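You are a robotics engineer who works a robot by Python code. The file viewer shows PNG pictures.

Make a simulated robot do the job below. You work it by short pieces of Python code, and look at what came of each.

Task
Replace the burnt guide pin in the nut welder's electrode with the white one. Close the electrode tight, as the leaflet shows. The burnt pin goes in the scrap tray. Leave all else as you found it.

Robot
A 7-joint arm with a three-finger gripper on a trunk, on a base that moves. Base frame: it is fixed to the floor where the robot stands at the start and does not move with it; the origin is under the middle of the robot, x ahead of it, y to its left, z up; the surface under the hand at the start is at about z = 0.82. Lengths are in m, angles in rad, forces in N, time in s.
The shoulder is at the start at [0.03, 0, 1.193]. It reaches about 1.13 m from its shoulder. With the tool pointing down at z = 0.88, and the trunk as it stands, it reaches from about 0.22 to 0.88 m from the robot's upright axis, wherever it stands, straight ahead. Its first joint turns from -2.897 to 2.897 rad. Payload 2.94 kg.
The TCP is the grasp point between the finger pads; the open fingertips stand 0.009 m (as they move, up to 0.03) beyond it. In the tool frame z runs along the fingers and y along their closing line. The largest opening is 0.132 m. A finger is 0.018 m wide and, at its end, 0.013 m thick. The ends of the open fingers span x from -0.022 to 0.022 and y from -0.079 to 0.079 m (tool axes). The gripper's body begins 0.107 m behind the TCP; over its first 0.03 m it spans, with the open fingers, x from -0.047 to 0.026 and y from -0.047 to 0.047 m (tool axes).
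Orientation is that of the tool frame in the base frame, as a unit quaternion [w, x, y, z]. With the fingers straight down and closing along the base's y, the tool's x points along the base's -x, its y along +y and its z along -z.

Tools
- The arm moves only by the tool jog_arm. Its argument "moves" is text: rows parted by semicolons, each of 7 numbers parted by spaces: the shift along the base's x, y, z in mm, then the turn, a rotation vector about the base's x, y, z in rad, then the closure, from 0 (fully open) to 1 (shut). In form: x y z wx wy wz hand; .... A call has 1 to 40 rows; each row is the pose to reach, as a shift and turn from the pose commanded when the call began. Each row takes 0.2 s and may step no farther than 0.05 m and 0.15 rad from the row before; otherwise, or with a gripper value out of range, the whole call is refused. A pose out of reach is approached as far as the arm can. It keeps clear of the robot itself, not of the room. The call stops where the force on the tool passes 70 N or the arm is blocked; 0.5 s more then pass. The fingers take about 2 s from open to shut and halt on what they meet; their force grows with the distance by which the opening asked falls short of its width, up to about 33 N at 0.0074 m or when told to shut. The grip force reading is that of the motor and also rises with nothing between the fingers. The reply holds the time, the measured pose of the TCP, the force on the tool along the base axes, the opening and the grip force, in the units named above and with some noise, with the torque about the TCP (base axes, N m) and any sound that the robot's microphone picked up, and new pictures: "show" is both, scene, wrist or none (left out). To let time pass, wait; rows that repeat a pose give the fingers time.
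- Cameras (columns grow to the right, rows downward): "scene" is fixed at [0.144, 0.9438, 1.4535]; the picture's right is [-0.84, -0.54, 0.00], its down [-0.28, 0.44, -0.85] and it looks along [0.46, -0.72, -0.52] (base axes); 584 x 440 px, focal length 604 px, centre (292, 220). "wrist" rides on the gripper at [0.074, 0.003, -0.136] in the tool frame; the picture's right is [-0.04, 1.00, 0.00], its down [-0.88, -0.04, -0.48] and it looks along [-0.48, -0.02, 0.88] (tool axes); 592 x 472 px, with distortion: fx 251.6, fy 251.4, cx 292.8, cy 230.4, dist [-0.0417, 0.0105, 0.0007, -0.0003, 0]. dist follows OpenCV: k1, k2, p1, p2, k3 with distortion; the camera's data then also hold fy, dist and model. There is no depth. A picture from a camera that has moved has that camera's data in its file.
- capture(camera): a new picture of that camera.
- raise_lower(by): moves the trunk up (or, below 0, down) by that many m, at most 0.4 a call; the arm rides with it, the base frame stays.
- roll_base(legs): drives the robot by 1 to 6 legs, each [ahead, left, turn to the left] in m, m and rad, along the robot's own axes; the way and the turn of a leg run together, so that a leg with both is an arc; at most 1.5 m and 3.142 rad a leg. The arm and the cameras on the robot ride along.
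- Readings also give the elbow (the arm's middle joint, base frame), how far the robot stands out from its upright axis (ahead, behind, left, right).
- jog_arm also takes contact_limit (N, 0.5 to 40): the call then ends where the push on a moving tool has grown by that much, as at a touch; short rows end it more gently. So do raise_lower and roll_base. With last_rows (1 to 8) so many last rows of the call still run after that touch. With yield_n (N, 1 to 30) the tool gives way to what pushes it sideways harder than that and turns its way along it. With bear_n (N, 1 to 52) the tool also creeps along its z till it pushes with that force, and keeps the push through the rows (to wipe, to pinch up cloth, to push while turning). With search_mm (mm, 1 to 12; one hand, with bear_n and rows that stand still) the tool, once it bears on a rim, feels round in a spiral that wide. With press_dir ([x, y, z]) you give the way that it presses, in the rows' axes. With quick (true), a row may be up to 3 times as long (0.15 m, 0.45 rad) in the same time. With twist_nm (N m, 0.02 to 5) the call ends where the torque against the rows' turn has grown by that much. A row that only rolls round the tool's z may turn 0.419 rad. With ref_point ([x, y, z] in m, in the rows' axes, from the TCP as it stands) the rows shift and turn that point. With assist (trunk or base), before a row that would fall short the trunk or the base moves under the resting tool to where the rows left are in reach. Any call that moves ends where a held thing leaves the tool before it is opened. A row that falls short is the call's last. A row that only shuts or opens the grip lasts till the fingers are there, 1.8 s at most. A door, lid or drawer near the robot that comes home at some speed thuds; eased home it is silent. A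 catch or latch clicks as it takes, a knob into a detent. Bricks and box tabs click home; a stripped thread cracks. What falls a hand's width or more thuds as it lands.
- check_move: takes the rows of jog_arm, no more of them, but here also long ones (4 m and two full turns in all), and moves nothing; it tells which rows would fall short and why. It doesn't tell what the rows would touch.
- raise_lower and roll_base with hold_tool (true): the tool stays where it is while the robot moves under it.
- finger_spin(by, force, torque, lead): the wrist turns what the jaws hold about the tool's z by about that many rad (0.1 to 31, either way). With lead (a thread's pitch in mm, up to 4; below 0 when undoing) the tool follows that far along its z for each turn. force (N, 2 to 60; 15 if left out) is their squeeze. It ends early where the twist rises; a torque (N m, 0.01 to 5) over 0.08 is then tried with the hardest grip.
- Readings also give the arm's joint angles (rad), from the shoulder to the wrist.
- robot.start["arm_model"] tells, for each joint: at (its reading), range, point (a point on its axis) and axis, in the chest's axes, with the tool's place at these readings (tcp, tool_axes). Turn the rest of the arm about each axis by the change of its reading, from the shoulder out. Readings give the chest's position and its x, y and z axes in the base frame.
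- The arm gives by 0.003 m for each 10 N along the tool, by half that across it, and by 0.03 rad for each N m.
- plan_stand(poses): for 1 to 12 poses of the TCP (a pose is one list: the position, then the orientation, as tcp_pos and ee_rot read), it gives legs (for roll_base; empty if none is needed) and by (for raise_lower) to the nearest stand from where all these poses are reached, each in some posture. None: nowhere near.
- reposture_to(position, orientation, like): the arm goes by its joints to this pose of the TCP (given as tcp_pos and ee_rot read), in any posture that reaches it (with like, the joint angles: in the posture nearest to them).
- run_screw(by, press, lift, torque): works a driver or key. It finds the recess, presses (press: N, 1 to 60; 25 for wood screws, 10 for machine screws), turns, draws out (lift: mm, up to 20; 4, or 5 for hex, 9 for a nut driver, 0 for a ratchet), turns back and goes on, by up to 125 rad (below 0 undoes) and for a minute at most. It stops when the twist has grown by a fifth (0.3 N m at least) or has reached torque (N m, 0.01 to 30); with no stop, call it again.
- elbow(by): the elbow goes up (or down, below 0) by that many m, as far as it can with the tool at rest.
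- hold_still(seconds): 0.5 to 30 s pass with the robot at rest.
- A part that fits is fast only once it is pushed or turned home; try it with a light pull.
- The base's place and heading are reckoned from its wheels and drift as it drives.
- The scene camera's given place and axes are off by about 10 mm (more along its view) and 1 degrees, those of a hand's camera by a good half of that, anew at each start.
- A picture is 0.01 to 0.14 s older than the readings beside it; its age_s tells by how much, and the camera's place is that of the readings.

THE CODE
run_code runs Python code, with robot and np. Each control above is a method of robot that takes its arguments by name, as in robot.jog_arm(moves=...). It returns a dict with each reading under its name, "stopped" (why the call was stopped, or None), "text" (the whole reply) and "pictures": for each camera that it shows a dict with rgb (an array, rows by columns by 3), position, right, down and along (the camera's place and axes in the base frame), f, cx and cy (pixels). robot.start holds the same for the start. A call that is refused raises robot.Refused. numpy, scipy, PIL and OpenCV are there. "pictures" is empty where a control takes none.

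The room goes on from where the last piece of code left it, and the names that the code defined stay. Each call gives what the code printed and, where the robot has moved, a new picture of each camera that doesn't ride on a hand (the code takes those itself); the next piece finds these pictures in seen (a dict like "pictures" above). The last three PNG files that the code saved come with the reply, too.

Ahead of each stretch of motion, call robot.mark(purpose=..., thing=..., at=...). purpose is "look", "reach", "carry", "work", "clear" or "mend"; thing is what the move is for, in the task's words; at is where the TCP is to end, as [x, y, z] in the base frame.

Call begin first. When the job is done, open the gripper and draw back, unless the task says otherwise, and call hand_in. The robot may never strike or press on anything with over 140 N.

Request:
begin()

```text
The code runs in /workdir/runs/start0.
time_s: 0.0
tcp_pos: [0.4513, -0.2116, 1.099]
ee_rot: [-0.001, 0.001, 1.0, 0.0]
contact_force: [-0.6, -0.5, 0.0]
moment: [0.03, 0.0, -0.03]
grip_width: 0.1322
finger_force: 0.1
joint angles: [0.466, -0.016, 0.435, 1.854, 0.002, 0.867, -0.468]
elbow: [0.1422, -0.0545, 1.6041]
trunk travel left (down, up): [-0.257, 0.283]
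robot x, y, heading: [-0.0014, -0.0007, -0.004]
stands out: [0.516, 0.27, 0.273, 0.299]
chest position: [0.0039, -0.0005, 1.192]
chest axes: [[1.0, 0.0, -0.0032], [0.0, 1.0, 0.0004], [0.0032, -0.0004, 1.0]]
at 0 s; pictures: scene
```

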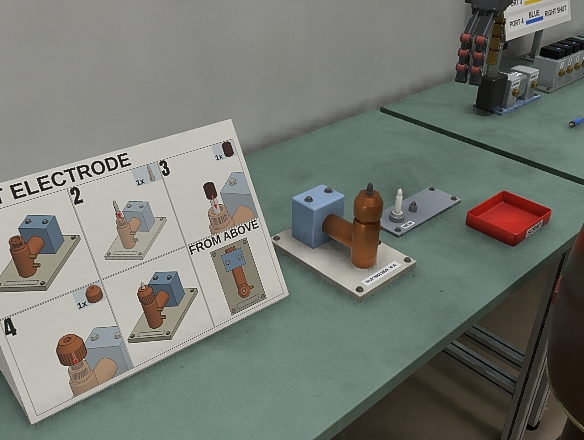

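```python
from PIL import Image
import cv2
print(robot.start.keys())
print(robot.start['arm_model'])
s=robot.capture(camera='scene'); w=robot.capture(camera='wrist')
S0=s['pictures']['scene']; W0=w['pictures']['wrist']
for P in (S0,W0): print({k:v for k,v in P.items() if k!='rgb'})
def save(P,name,box=None,k=2):
    im=Image.fromarray(P['rgb'] if isinstance(P,dict) else P)
    if box: im=im.crop(box)
    im=im.resize((int(im.width*k),int(im.height*k)),Image.BICUBIC); im.save(name)
save(S0,'a.png',(0,110,300,440),4)
save(S0,'b.png',(260,150,570,320),4)
save(W0,'c.png')
```

```text
dict_keys(['stopped', 'text', 'time_s', 'tcp_pos', 'ee_rot', 'contact_force', 'moment', 'grip_width', 'finger_force', 'joint angles', 'elbow', 'trunk travel left (down, up)', 'robot x, y, heading', 'stands out', 'chest position', 'chest axes', 'pictures', 'arm_model'])
{'at': [0.46635, -0.01588, 0.43424, 1.85371, 0.00122, 0.8676, -0.46705], 'range': [[-2.86234, 2.86234], [-1.46608, 2.05949], [-0.45379, 1.65806], [0.03491, 2.56563], [-2.86234, 2.86234], [-2.00713, 2.00713], [-3.00197, 3.00197]], 'point': [[0.0267, 0.0004, -0.1768], [0.0261, 0.0005, 0.0012], [0.0222, 0.0022, 0.2247], [0.1367, -0.0556, 0.4126], [0.251, -0.1131, 0.3595], [0.4432, -0.2096, 0.1791], [0.4435, -0.2096, 0.1091]], 'axis': [[0.0032, -0.0004, -1.0], [0.4496, 0.8932, 0.0011], [0.4496, 0.8932, 0.0011], [0.4496, 0.8932, 0.0011], [0.6846, -0.3438, -0.6427], [0.4502, 0.8929, 0.002], [0.0055, -0.0005, -1.0]], 'slides': [False, False, False, False, False, False, False], 'tcp': [0.4446, -0.2097, -0.0889], 'tool_axes': [[-1.0, 0.0001, -0.0055], [0.0001, 1.0, -0.0005], [0.0055, -0.0005, -1.0]]}
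{'position': array([0.144 , 0.9438, 1.4535]), 'right': array([-0.8424, -0.5389,  0.    ]), 'down': array([-0.2812,  0.4395, -0.8531]), 'along': array([ 0.4597, -0.7186, -0.5218]), 'f': 604.4, 'cx': 292.0, 'cy': 220.0, 'age_s': 0.043}
{'position': array([ 0.3785, -0.206 ,  1.2348]), 'right': array([4.340e-02, 9.991e-01, 4.000e-04]), 'down': array([ 0.8791, -0.0383,  0.4753]), 'along': array([ 0.4749, -0.0203, -0.8799]), 'f': 251.6, 'cx': 292.8, 'cy': 230.4, 'fy': 251.4, 'dist': array([-0.0417,  0.0105,  0.0007, -0.0003,  0.    ]), 'model': 'radial', 'age_s': 0.044}
at 0 s; pictures: a.png, b.png, c.png
```

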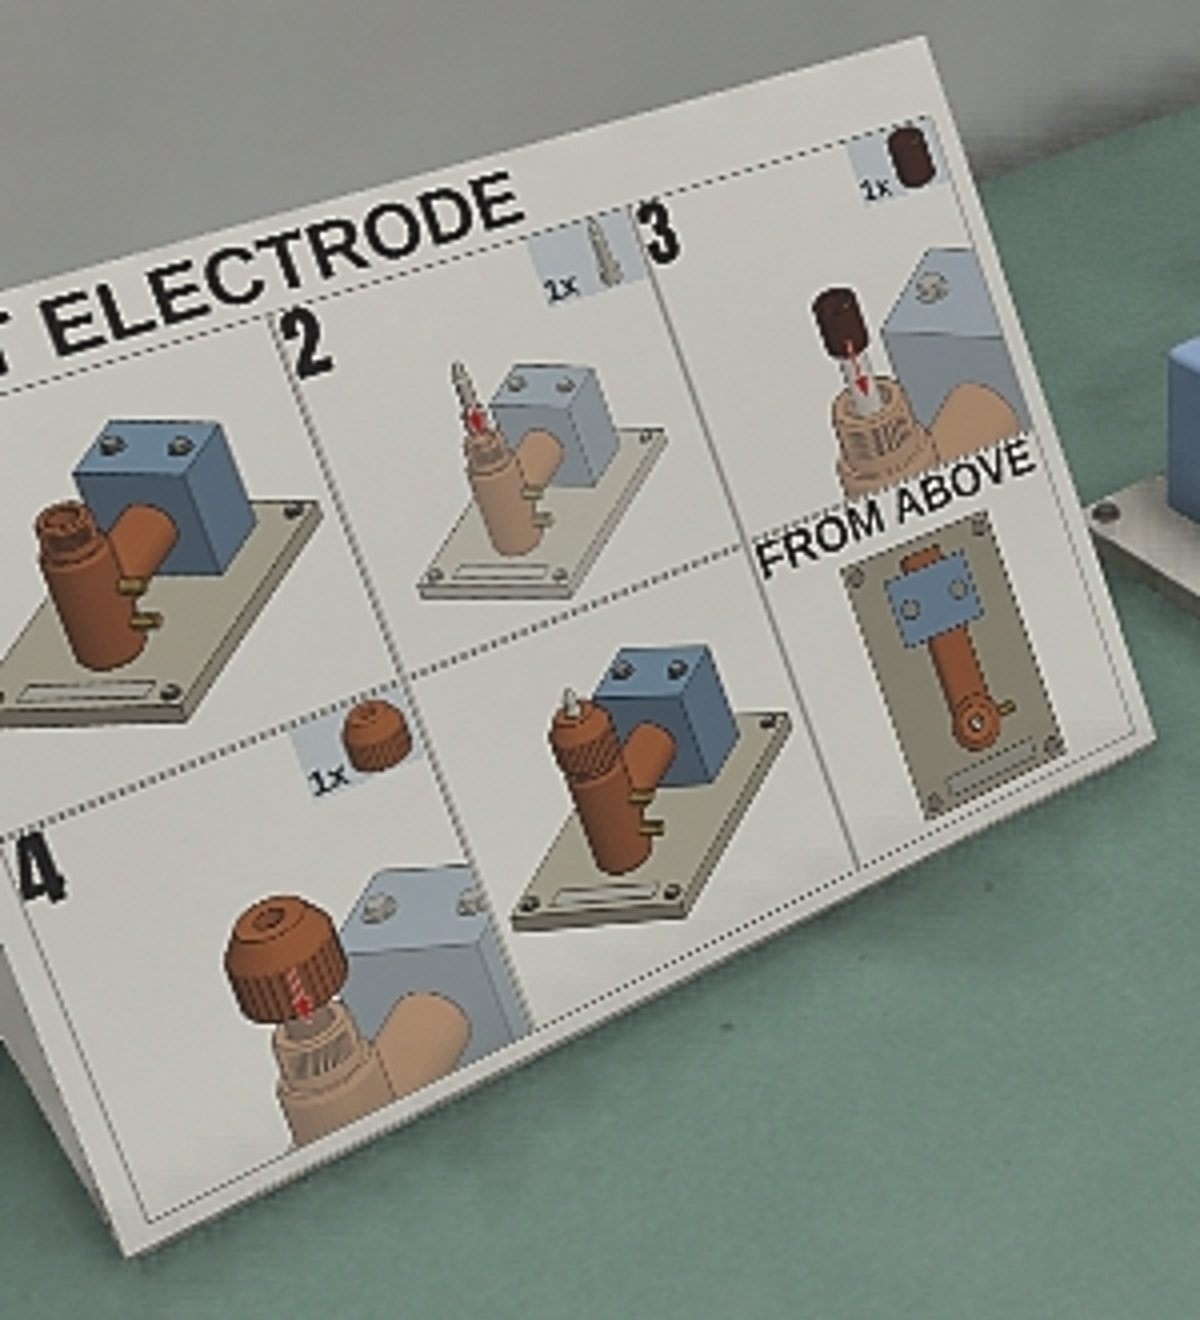

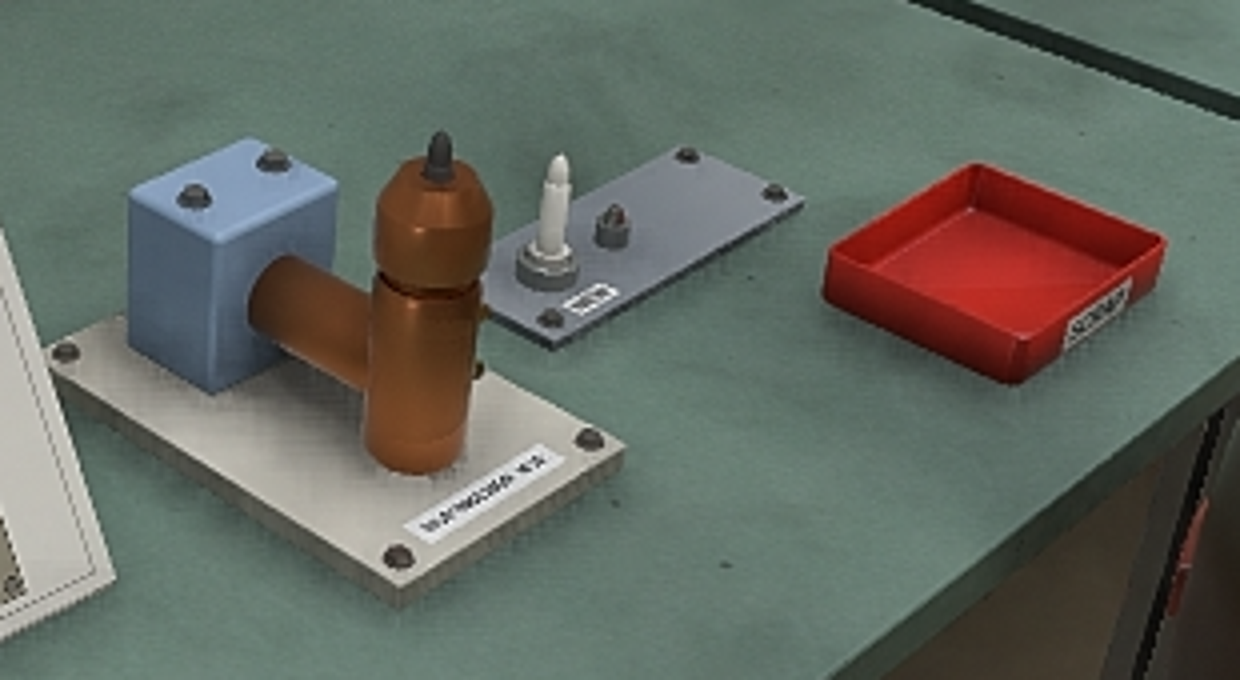

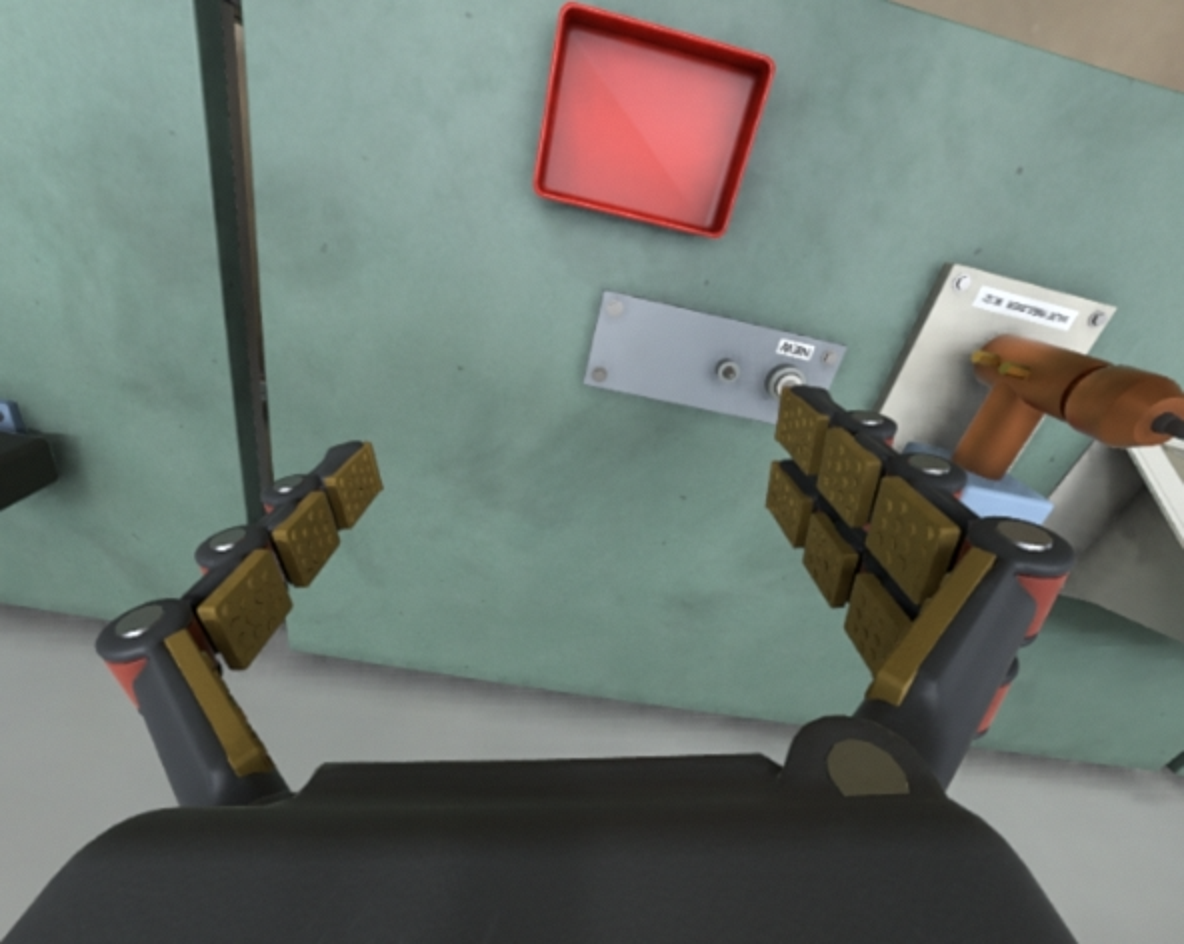

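```python
from scipy.spatial.transform import Rotation as Rot
def avg(cam,n=8):
    Ps=[robot.capture(camera=cam) for _ in range(n)]
    P=dict(Ps[0]['pictures'][cam]); P['rgb']=np.mean([p['pictures'][cam]['rgb'].astype(float) for p in Ps],0).round().astype(np.uint8)
    for k in ('position','right','down','along'): P[k]=np.mean([p['pictures'][cam][k] for p in Ps],0)
    if 'tcp_pos' in Ps[0]:
        P['tcp']=np.mean([p['tcp_pos'] for p in Ps],0); P['q']=np.mean([p['ee_rot'] for p in Ps],0)
    return P
S0=avg('scene'); W0=avg('wrist')
print(s.keys()); print(s['text'])
from PIL import ImageDraw
def grid(P,name,box,k=8,step=10,pts=None,gain=1.0):
    a=P['rgb'] if isinstance(P,dict) else P
    if gain!=1: a=(255*(a/255.)**(1/gain)).astype(np.uint8)
    im=Image.fromarray(a).crop(box); im=im.resize((im.width*k,im.height*k),Image.BICUBIC)
    d=ImageDraw.Draw(im)
    for x in range((box[0]//step+1)*step,box[2],step):
        X=(x-box[0]+.5)*k; d.line([(X,0),(X,8)],fill=(255,255,0)); d.text((X+2,8),str(x),fill=(255,255,0))
    for y in range((box[1]//step+1)*step,box[3],step):
        Y=(y-box[1]+.5)*k; d.line([(0,Y),(8,Y)],fill=(255,255,0)); d.text((10,Y-5),str(y),fill=(255,255,0))
    if pts is not None:
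        for p in pts:
            X=(p[0]-box[0]+.5)*k;Y=(p[1]-box[1]+.5)*k; d.ellipse([X-1,Y-1,X+1,Y+1],fill=(0,255,255))
    im.save(name)
grid(S0,'a.png',(265,170,425,305),7)
grid(S0,'b.png',(375,175,475,245),11)
grid(W0,'c.png',(280,120,592,270),4)
```

```text
dict_keys(['stopped', 'text', 'taken', 'pictures'])
taken
at 0 s; pictures: a.png, b.png, c.png
```

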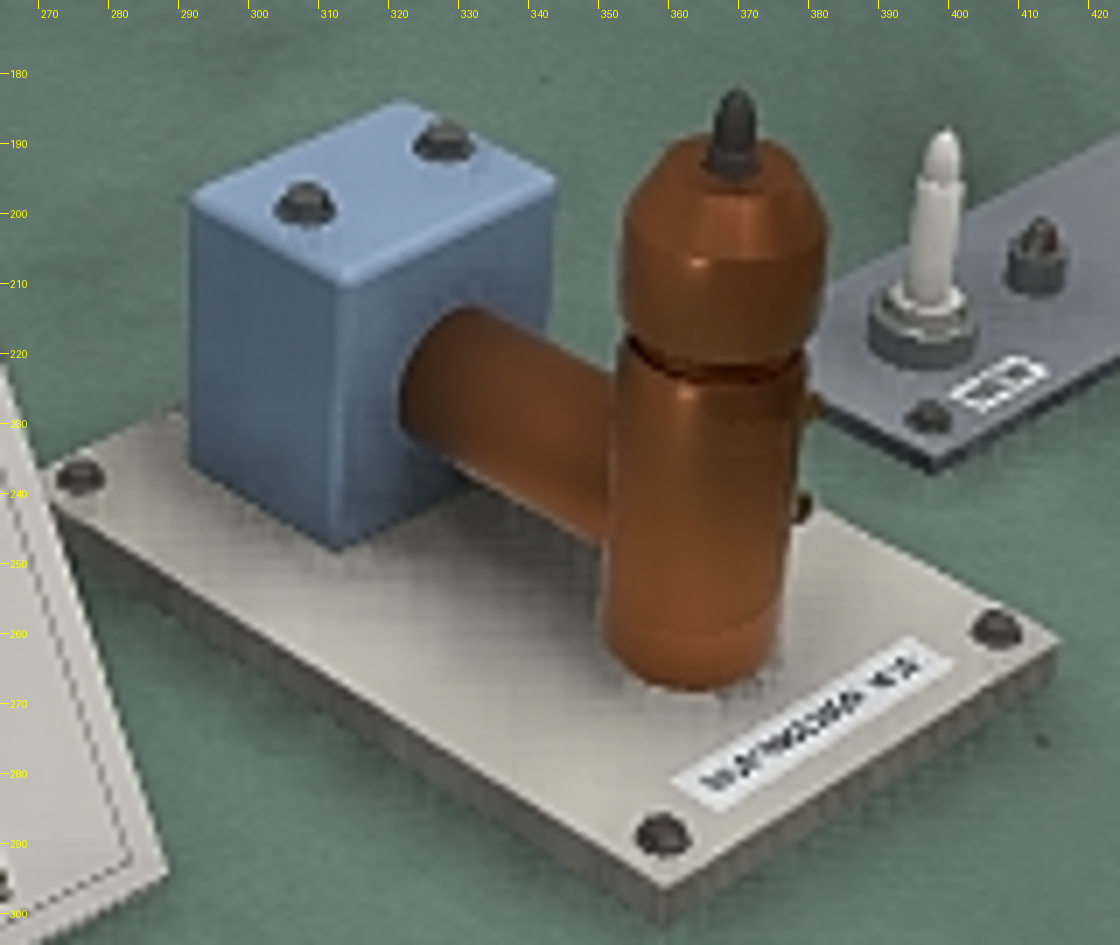

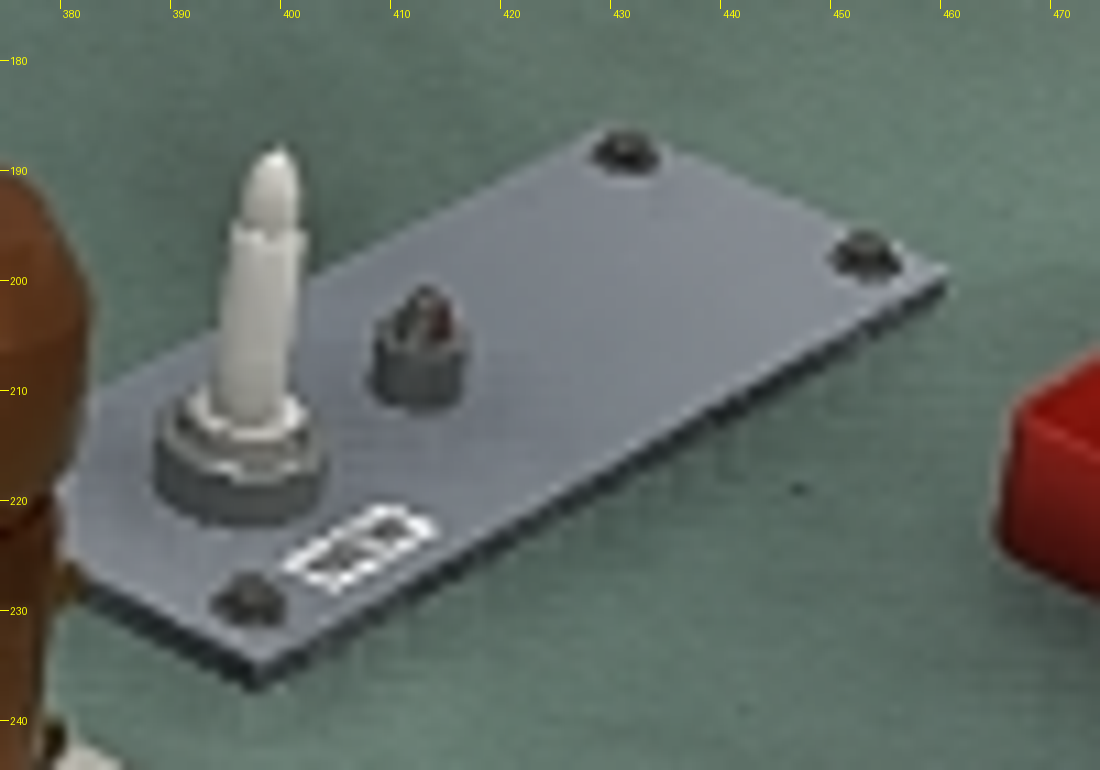

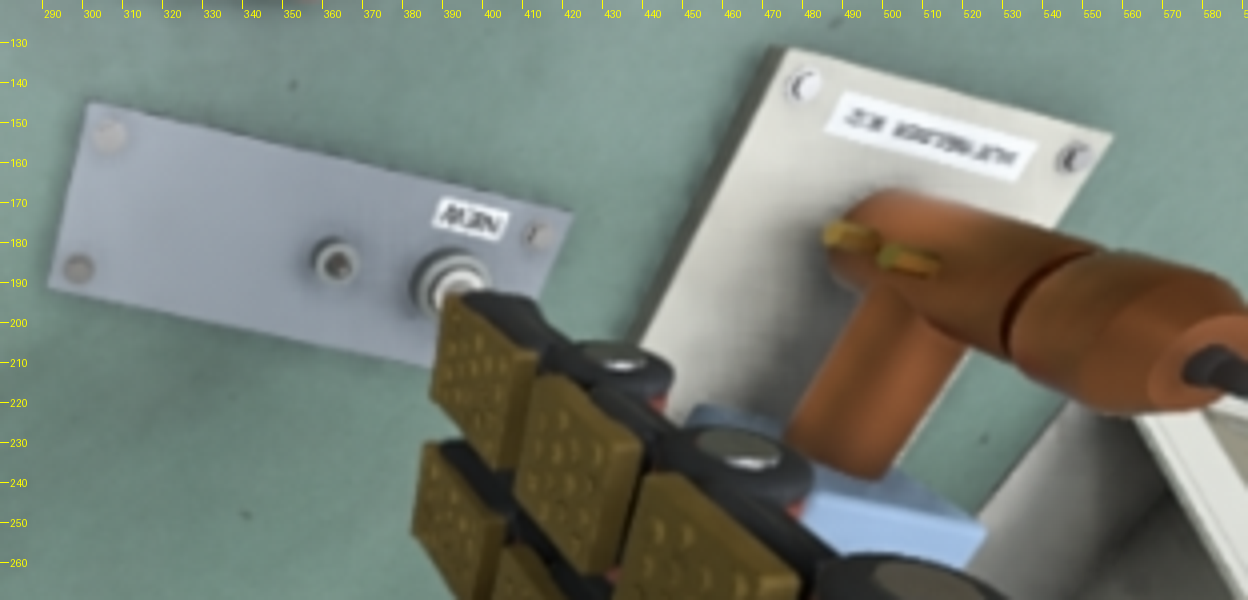

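```python
def Rc(P):
    R=np.array([P['right'],P['down'],P['along']]).T
    u,_,v=np.linalg.svd(R); return u@v
def K(P): return np.array([[P['f'],0,P['cx']],[0,P.get('fy',P['f']),P['cy']],[0,0,1.]])
def D(P): return np.array(P.get('dist',np.zeros(5)),float)
def ray(P,uv):
    n=cv2.undistortPoints(np.array([[uv]],float),K(P),D(P))[0,0]
    d=Rc(P)@np.array([n[0],n[1],1]); return np.array(P['position']),d/np.linalg.norm(d)
def proj(P,X):
    X=np.atleast_2d(X).astype(float); Xc=(X-P['position'])@Rc(P)
    return cv2.projectPoints(Xc,np.zeros(3),np.zeros(3),K(P),D(P))[0][:,0]
def onz(P,uv,z):
    o,d=ray(P,uv); return o+d*(z-o[2])/d[2]
def tri(obs):
    A=np.zeros((3,3));b=np.zeros(3);rs=[ray(P,uv) for P,uv in obs]
    for o,d in rs:
        M=np.eye(3)-np.outer(d,d);A+=M;b+=M@o
    X=np.linalg.solve(A,b)
    return X,[round(float(np.linalg.norm(np.cross(X-o,d))*1000),1) for o,d in rs]
np.set_printoptions(precision=4,suppress=True,linewidth=150)
def g(box,k,x,y): return (box[0]+x/k-.5,box[1]+y/k-.5)
A=((265,170),7);B=((375,175),11);C=((280,120),4)
pts={'wp_fr':(g(*A,1062,640),g(*C,787,47)),'wp_fl':(g(*A,664,888),g(*C,1115,135)),
'sp_fr':(g(*B,950,270),g(*C,88,100)),'sp_fl':(g(*B,257,668),g(*C,574,212)),'sp_br':(g(*B,618,118),g(*C,48,287)),
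'peg':(g(*B,428,290),g(*C,340,267)),'capTop':(g(*A,733,168),g(*C,1203,368)),
'speck':(g(*B,798,488),g(*C,293,85)),'sock':(g(*B,247,415),g(*C,457,293)),
'tray1':(g((260,150),4,1166,238),g((0,0),2,565,3)),'tray2':(g((260,150),4,976,164),g((0,0),2,535,192)),'tray3':(g((260,150),4,829,248),g((0,0),2,722,238)),'tray4':(g((260,150),4,1021,341),g((0,0),2,775,60))}
for n,(a,b) in pts.items(): print(n,*tri([(S0,a),(W0,b)]))
```

```text
wp_fr [0.435  0.0773 0.8256] [1.1, 1.1]
wp_fl [0.4734 0.2239 0.8269] [0.5, 0.5]
sp_fr [ 0.4467 -0.1952  0.8197] [1.2, 1.2]
sp_fl [0.5003 0.0085 0.82  ] [0.5, 0.5]
sp_br [ 0.5228 -0.2146  0.8227] [1.5, 1.5]
peg [ 0.5138 -0.0949  0.8422] [0.1, 0.1]
capTop [0.5105 0.1342 0.9678] [0.9, 0.9]
speck [ 0.4455 -0.1124  0.813 ] [0.9, 0.9]
sock [ 0.5277 -0.0435  0.8372] [1.0, 1.0]
tray1 [ 0.2713 -0.2148  0.8403] [1.8, 1.8]
tray2 [ 0.3741 -0.2421  0.8401] [1.9, 1.9]
tray3 [ 0.4092 -0.1101  0.8434] [1.7, 1.7]
tray4 [ 0.3057 -0.0826  0.839 ] [0.5, 0.5]
at 0 s; pictures: none, as the robot has not moved
```

```python
print('leaflet',onz(S0,(288,294),.815),onz(S0,(32,423),.815))
last=robot.start; hand=0.0
RD=Rot.from_quat([0,1,0,0])
def rot_of(r): q=r['ee_rot']; return Rot.from_quat([q[1],q[2],q[3],q[0]])
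def rep(r):
    global last
    last=r
    print('t',r['time_s'],'p',r['tcp_pos'],'rv',(rot_of(r)*RD.inv()).as_rotvec().round(3),'F',r['contact_force'],'M',r['moment'],'w',r['grip_width'],'ff',r['finger_force'],'j7',r['joint angles'][6],'stop',r['stopped'])
    return r
def rows_txt(rows): return '; '.join(' '.join('%.4f'%v for v in r) for r in rows)
def jog(rows,**kw):
    global hand
    r=robot.jog_arm(moves=rows_txt(rows),**kw); hand=rows[-1][6]; return rep(r)
def path(wps,yaw=None,h=None,step=0.03,rnd=0.03,nmin=3,hspan=(0,1)):
    p0=np.array(last['tcp_pos']); P=[p0]+[np.array(w,float) for w in wps]
    pts=[P[0]]
    for i in range(1,len(P)-1):
        a=P[i-1]-P[i];b=P[i+1]-P[i];la=np.linalg.norm(a);lb=np.linalg.norm(b)
        A_=P[i]+a/la*min(rnd,la/2);B_=P[i]+b/lb*min(rnd,lb/2)
        for t in np.linspace(0,1,9): pts.append((1-t)**2*A_+2*t*(1-t)*P[i]+t*t*B_)
    pts.append(P[-1]); pts=np.array(pts)
    s=np.r_[0,np.cumsum(np.linalg.norm(np.diff(pts,axis=0),axis=1))]
    rv=np.zeros(3) if yaw is None else ((Rot.from_rotvec([0,0,yaw])*RD)*rot_of(last).inv()).as_rotvec()
    n=int(max(nmin,np.ceil(s[-1]*1.5/step),np.ceil(np.linalg.norm(rv)*1.5/0.13)))
    h=hand if h is None else h
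    rows=[]
    for i in range(1,n+1):
        t=i/n;u=3*t*t-2*t**3
        p=np.array([np.interp(u*s[-1],s,pts[:,k]) for k in range(3)])
        th=np.clip((t-hspan[0])/(hspan[1]-hspan[0]),0,1)
        rows.append([*((p-p0)*1000),*(rv*u),hand+(h-hand)*th])
    return rows
def shot(n=6):
    P=avg('wrist',n); P['tcp']=np.array(last['tcp_pos']); P['R']=rot_of(last).as_matrix(); return P
W0['tcp']=np.array(last['tcp_pos']); W0['R']=rot_of(last).as_matrix()
robot.mark(purpose='reach',thing='electrode cap',at=[0.5105,0.134,1.05])
jog(path([[0.5105,0.134,1.05]],yaw=0,h=0.42,step=0.045))
W1=shot(); S1=avg('scene')
save(W1,'a.png'); grid(S1,'b.png',(290,60,450,280),5)
```

```text
leaflet [0.5833 0.2696 0.815 ] [0.7188 0.6759 0.815 ]
t 3.5 p [0.5101, 0.1353, 1.051] rv [ 0.    -0.002  0.006] F [0.3, 0.0, 0.2] M [-0.02, -0.02, -0.01] w 0.0765 ff 0.0 j7 0.271 stop None
at 4 s; pictures: scene, a.png, b.png
```

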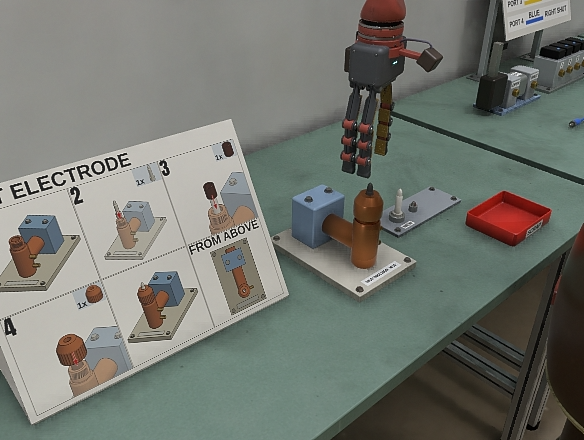

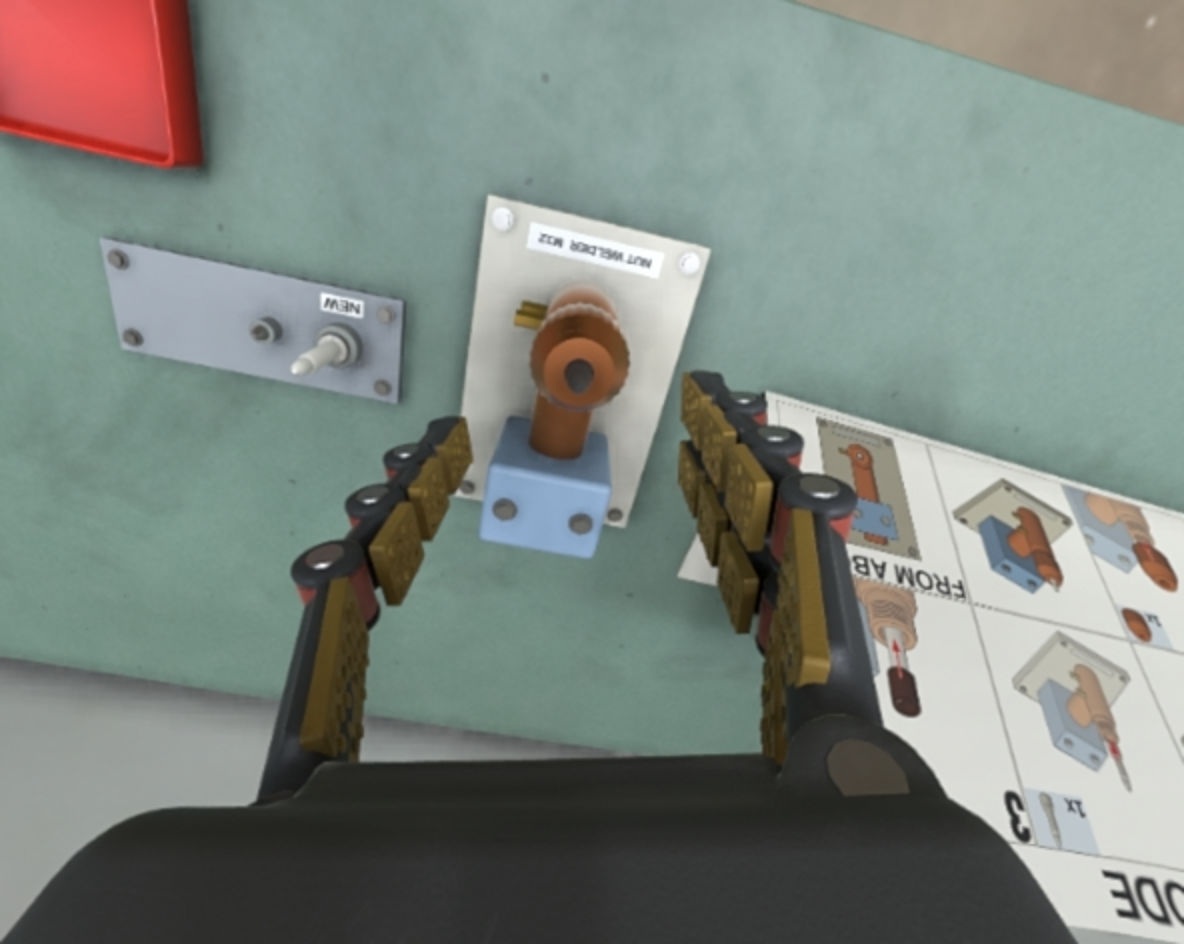

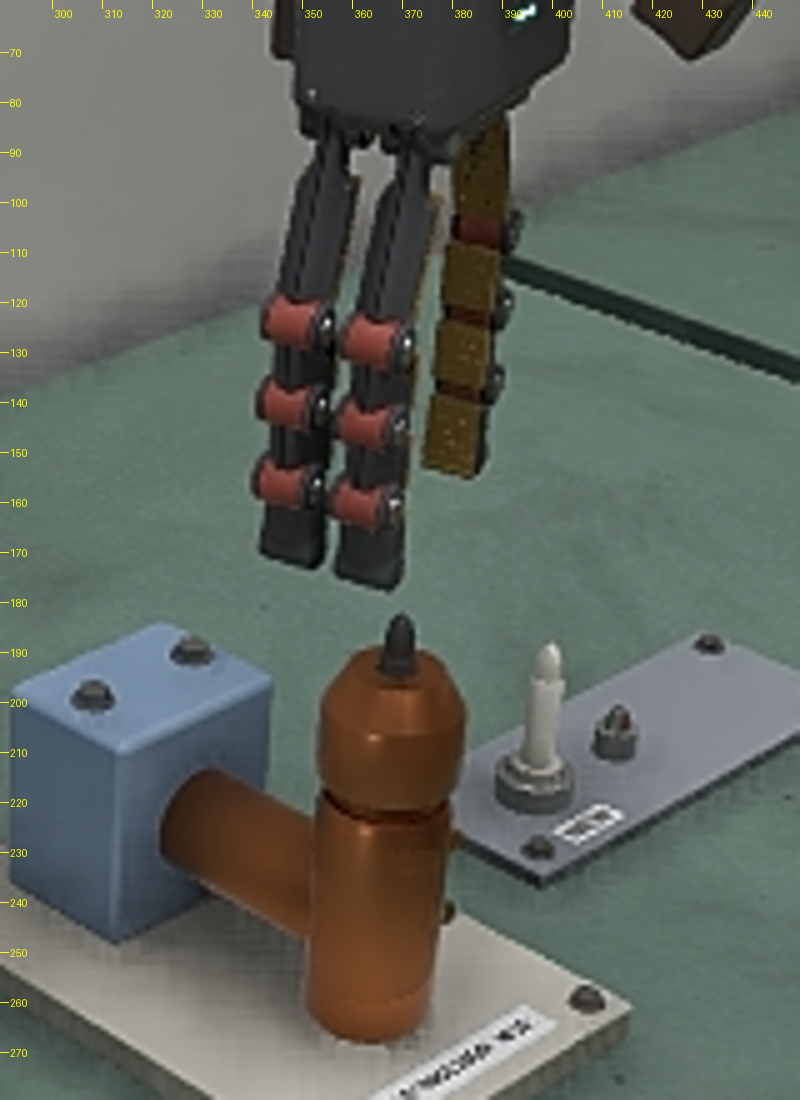

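```python
print(last['text'])
grid(W1,'a.png',(205,90,375,285),6)
grid(W1,'b.png',(40,105,215,210),7)
grid(S1,'c.png',(330,125,400,200),14,gain=1.4)
```

```text
time_s: 3.5
tcp_pos: [0.5101, 0.1353, 1.051]
ee_rot: [0.001, -0.003, 1.0, 0.0]
contact_force: [0.3, 0.0, 0.2]
moment: [-0.02, -0.02, -0.01]
grip_width: 0.0765
finger_force: 0.0
joint angles: [-0.274, 0.079, 0.48, 1.796, -0.002, 0.784, 0.271]
elbow: [0.1962, 0.0478, 1.5849]
joints allow a turn about the tool's z of: [2.618, -3.142]
trunk travel left (down, up): [-0.257, 0.283]
robot x, y, heading: [-0.0014, -0.0007, -0.004]
stands out: [0.571, 0.27, 0.277, 0.27]
chest position: [0.0051, 0.0015, 1.1924]
chest axes: [[1.0, 0.0, -0.0037], [0.0, 1.0, -0.0018], [0.0037, 0.0018, 1.0]]
at 4 s; pictures: a.png, b.png, c.png
```

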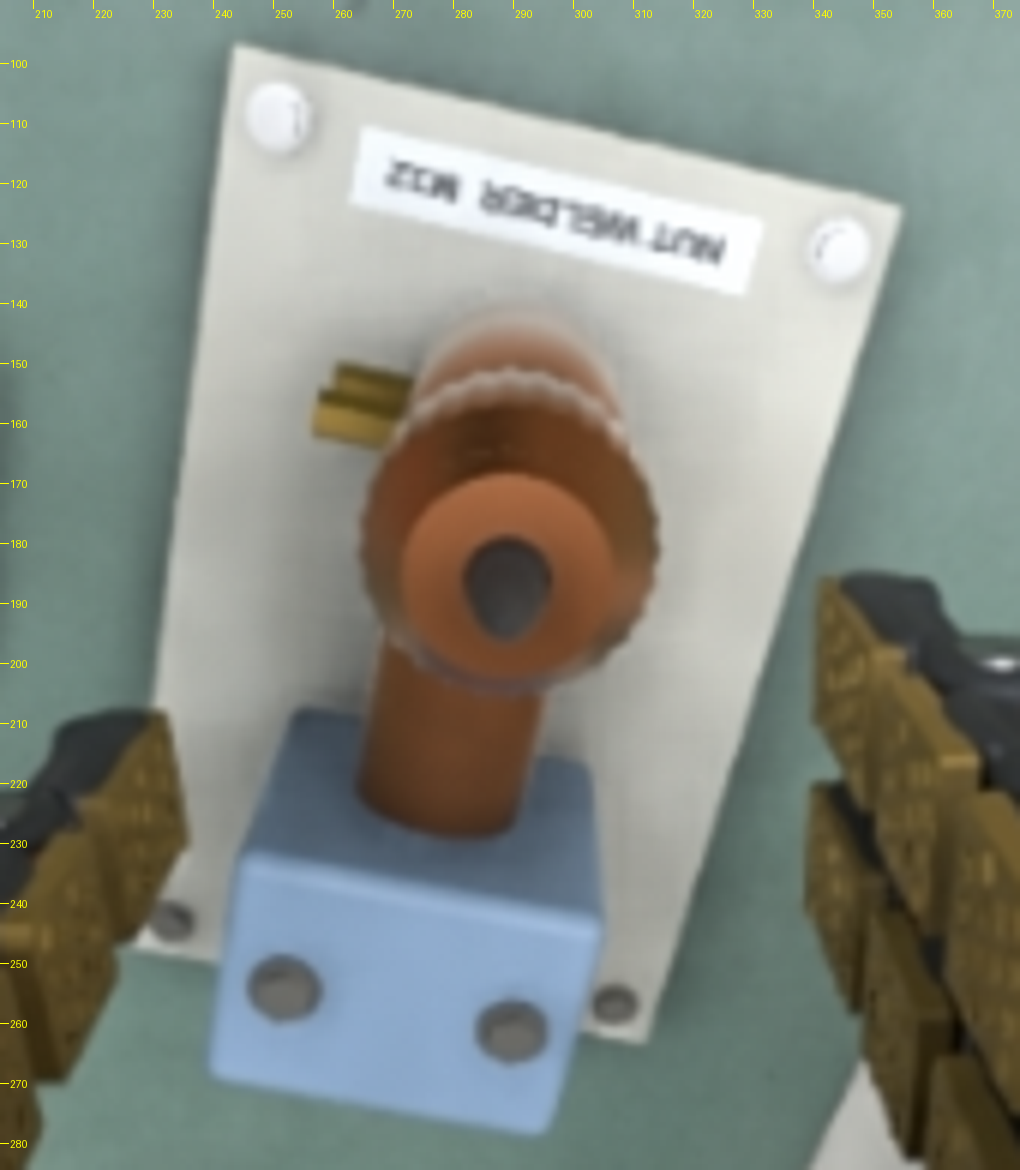

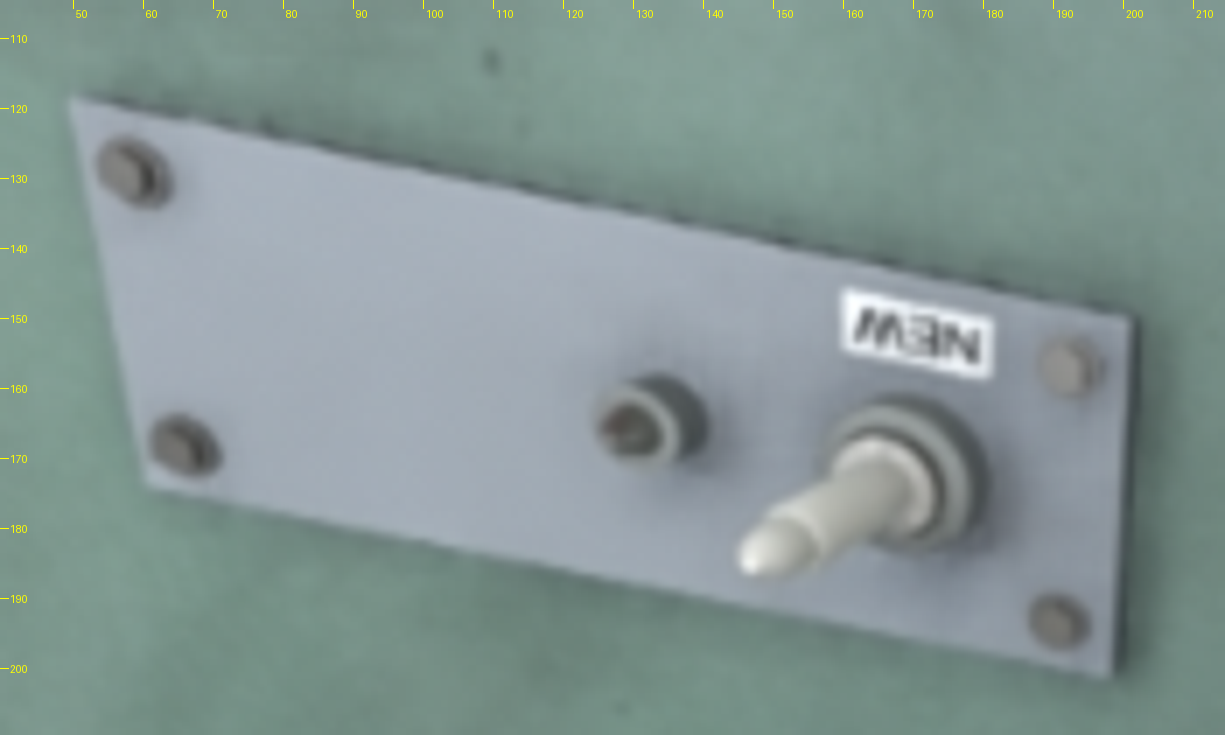

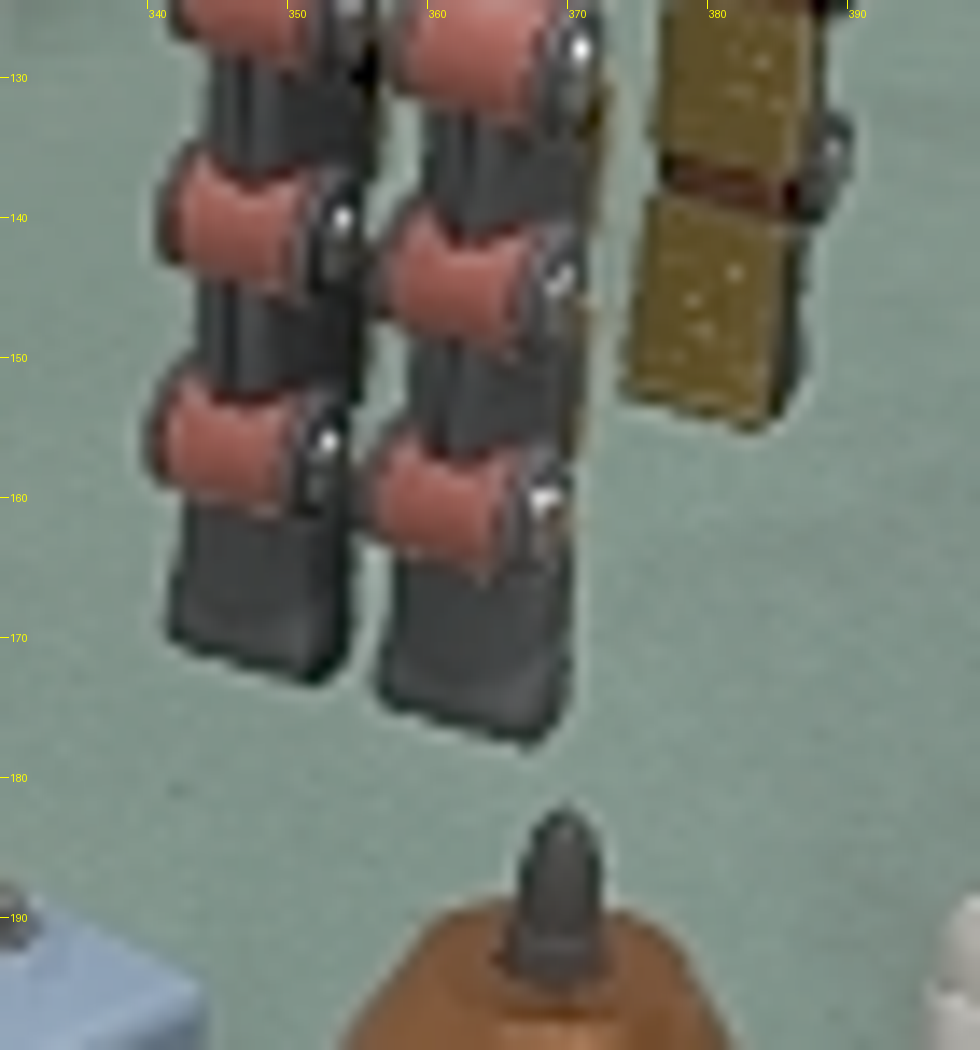

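```python
grid(W1,'a.png',(195,175,385,270),7,gain=1.5)
grid(W0,'b.png',(150,180,430,290),5,gain=1.5)
grid(W1,'c.png',(255,135,325,215),14,gain=1.3)
```

```text
at 4 s; pictures: a.png, b.png, c.png
```

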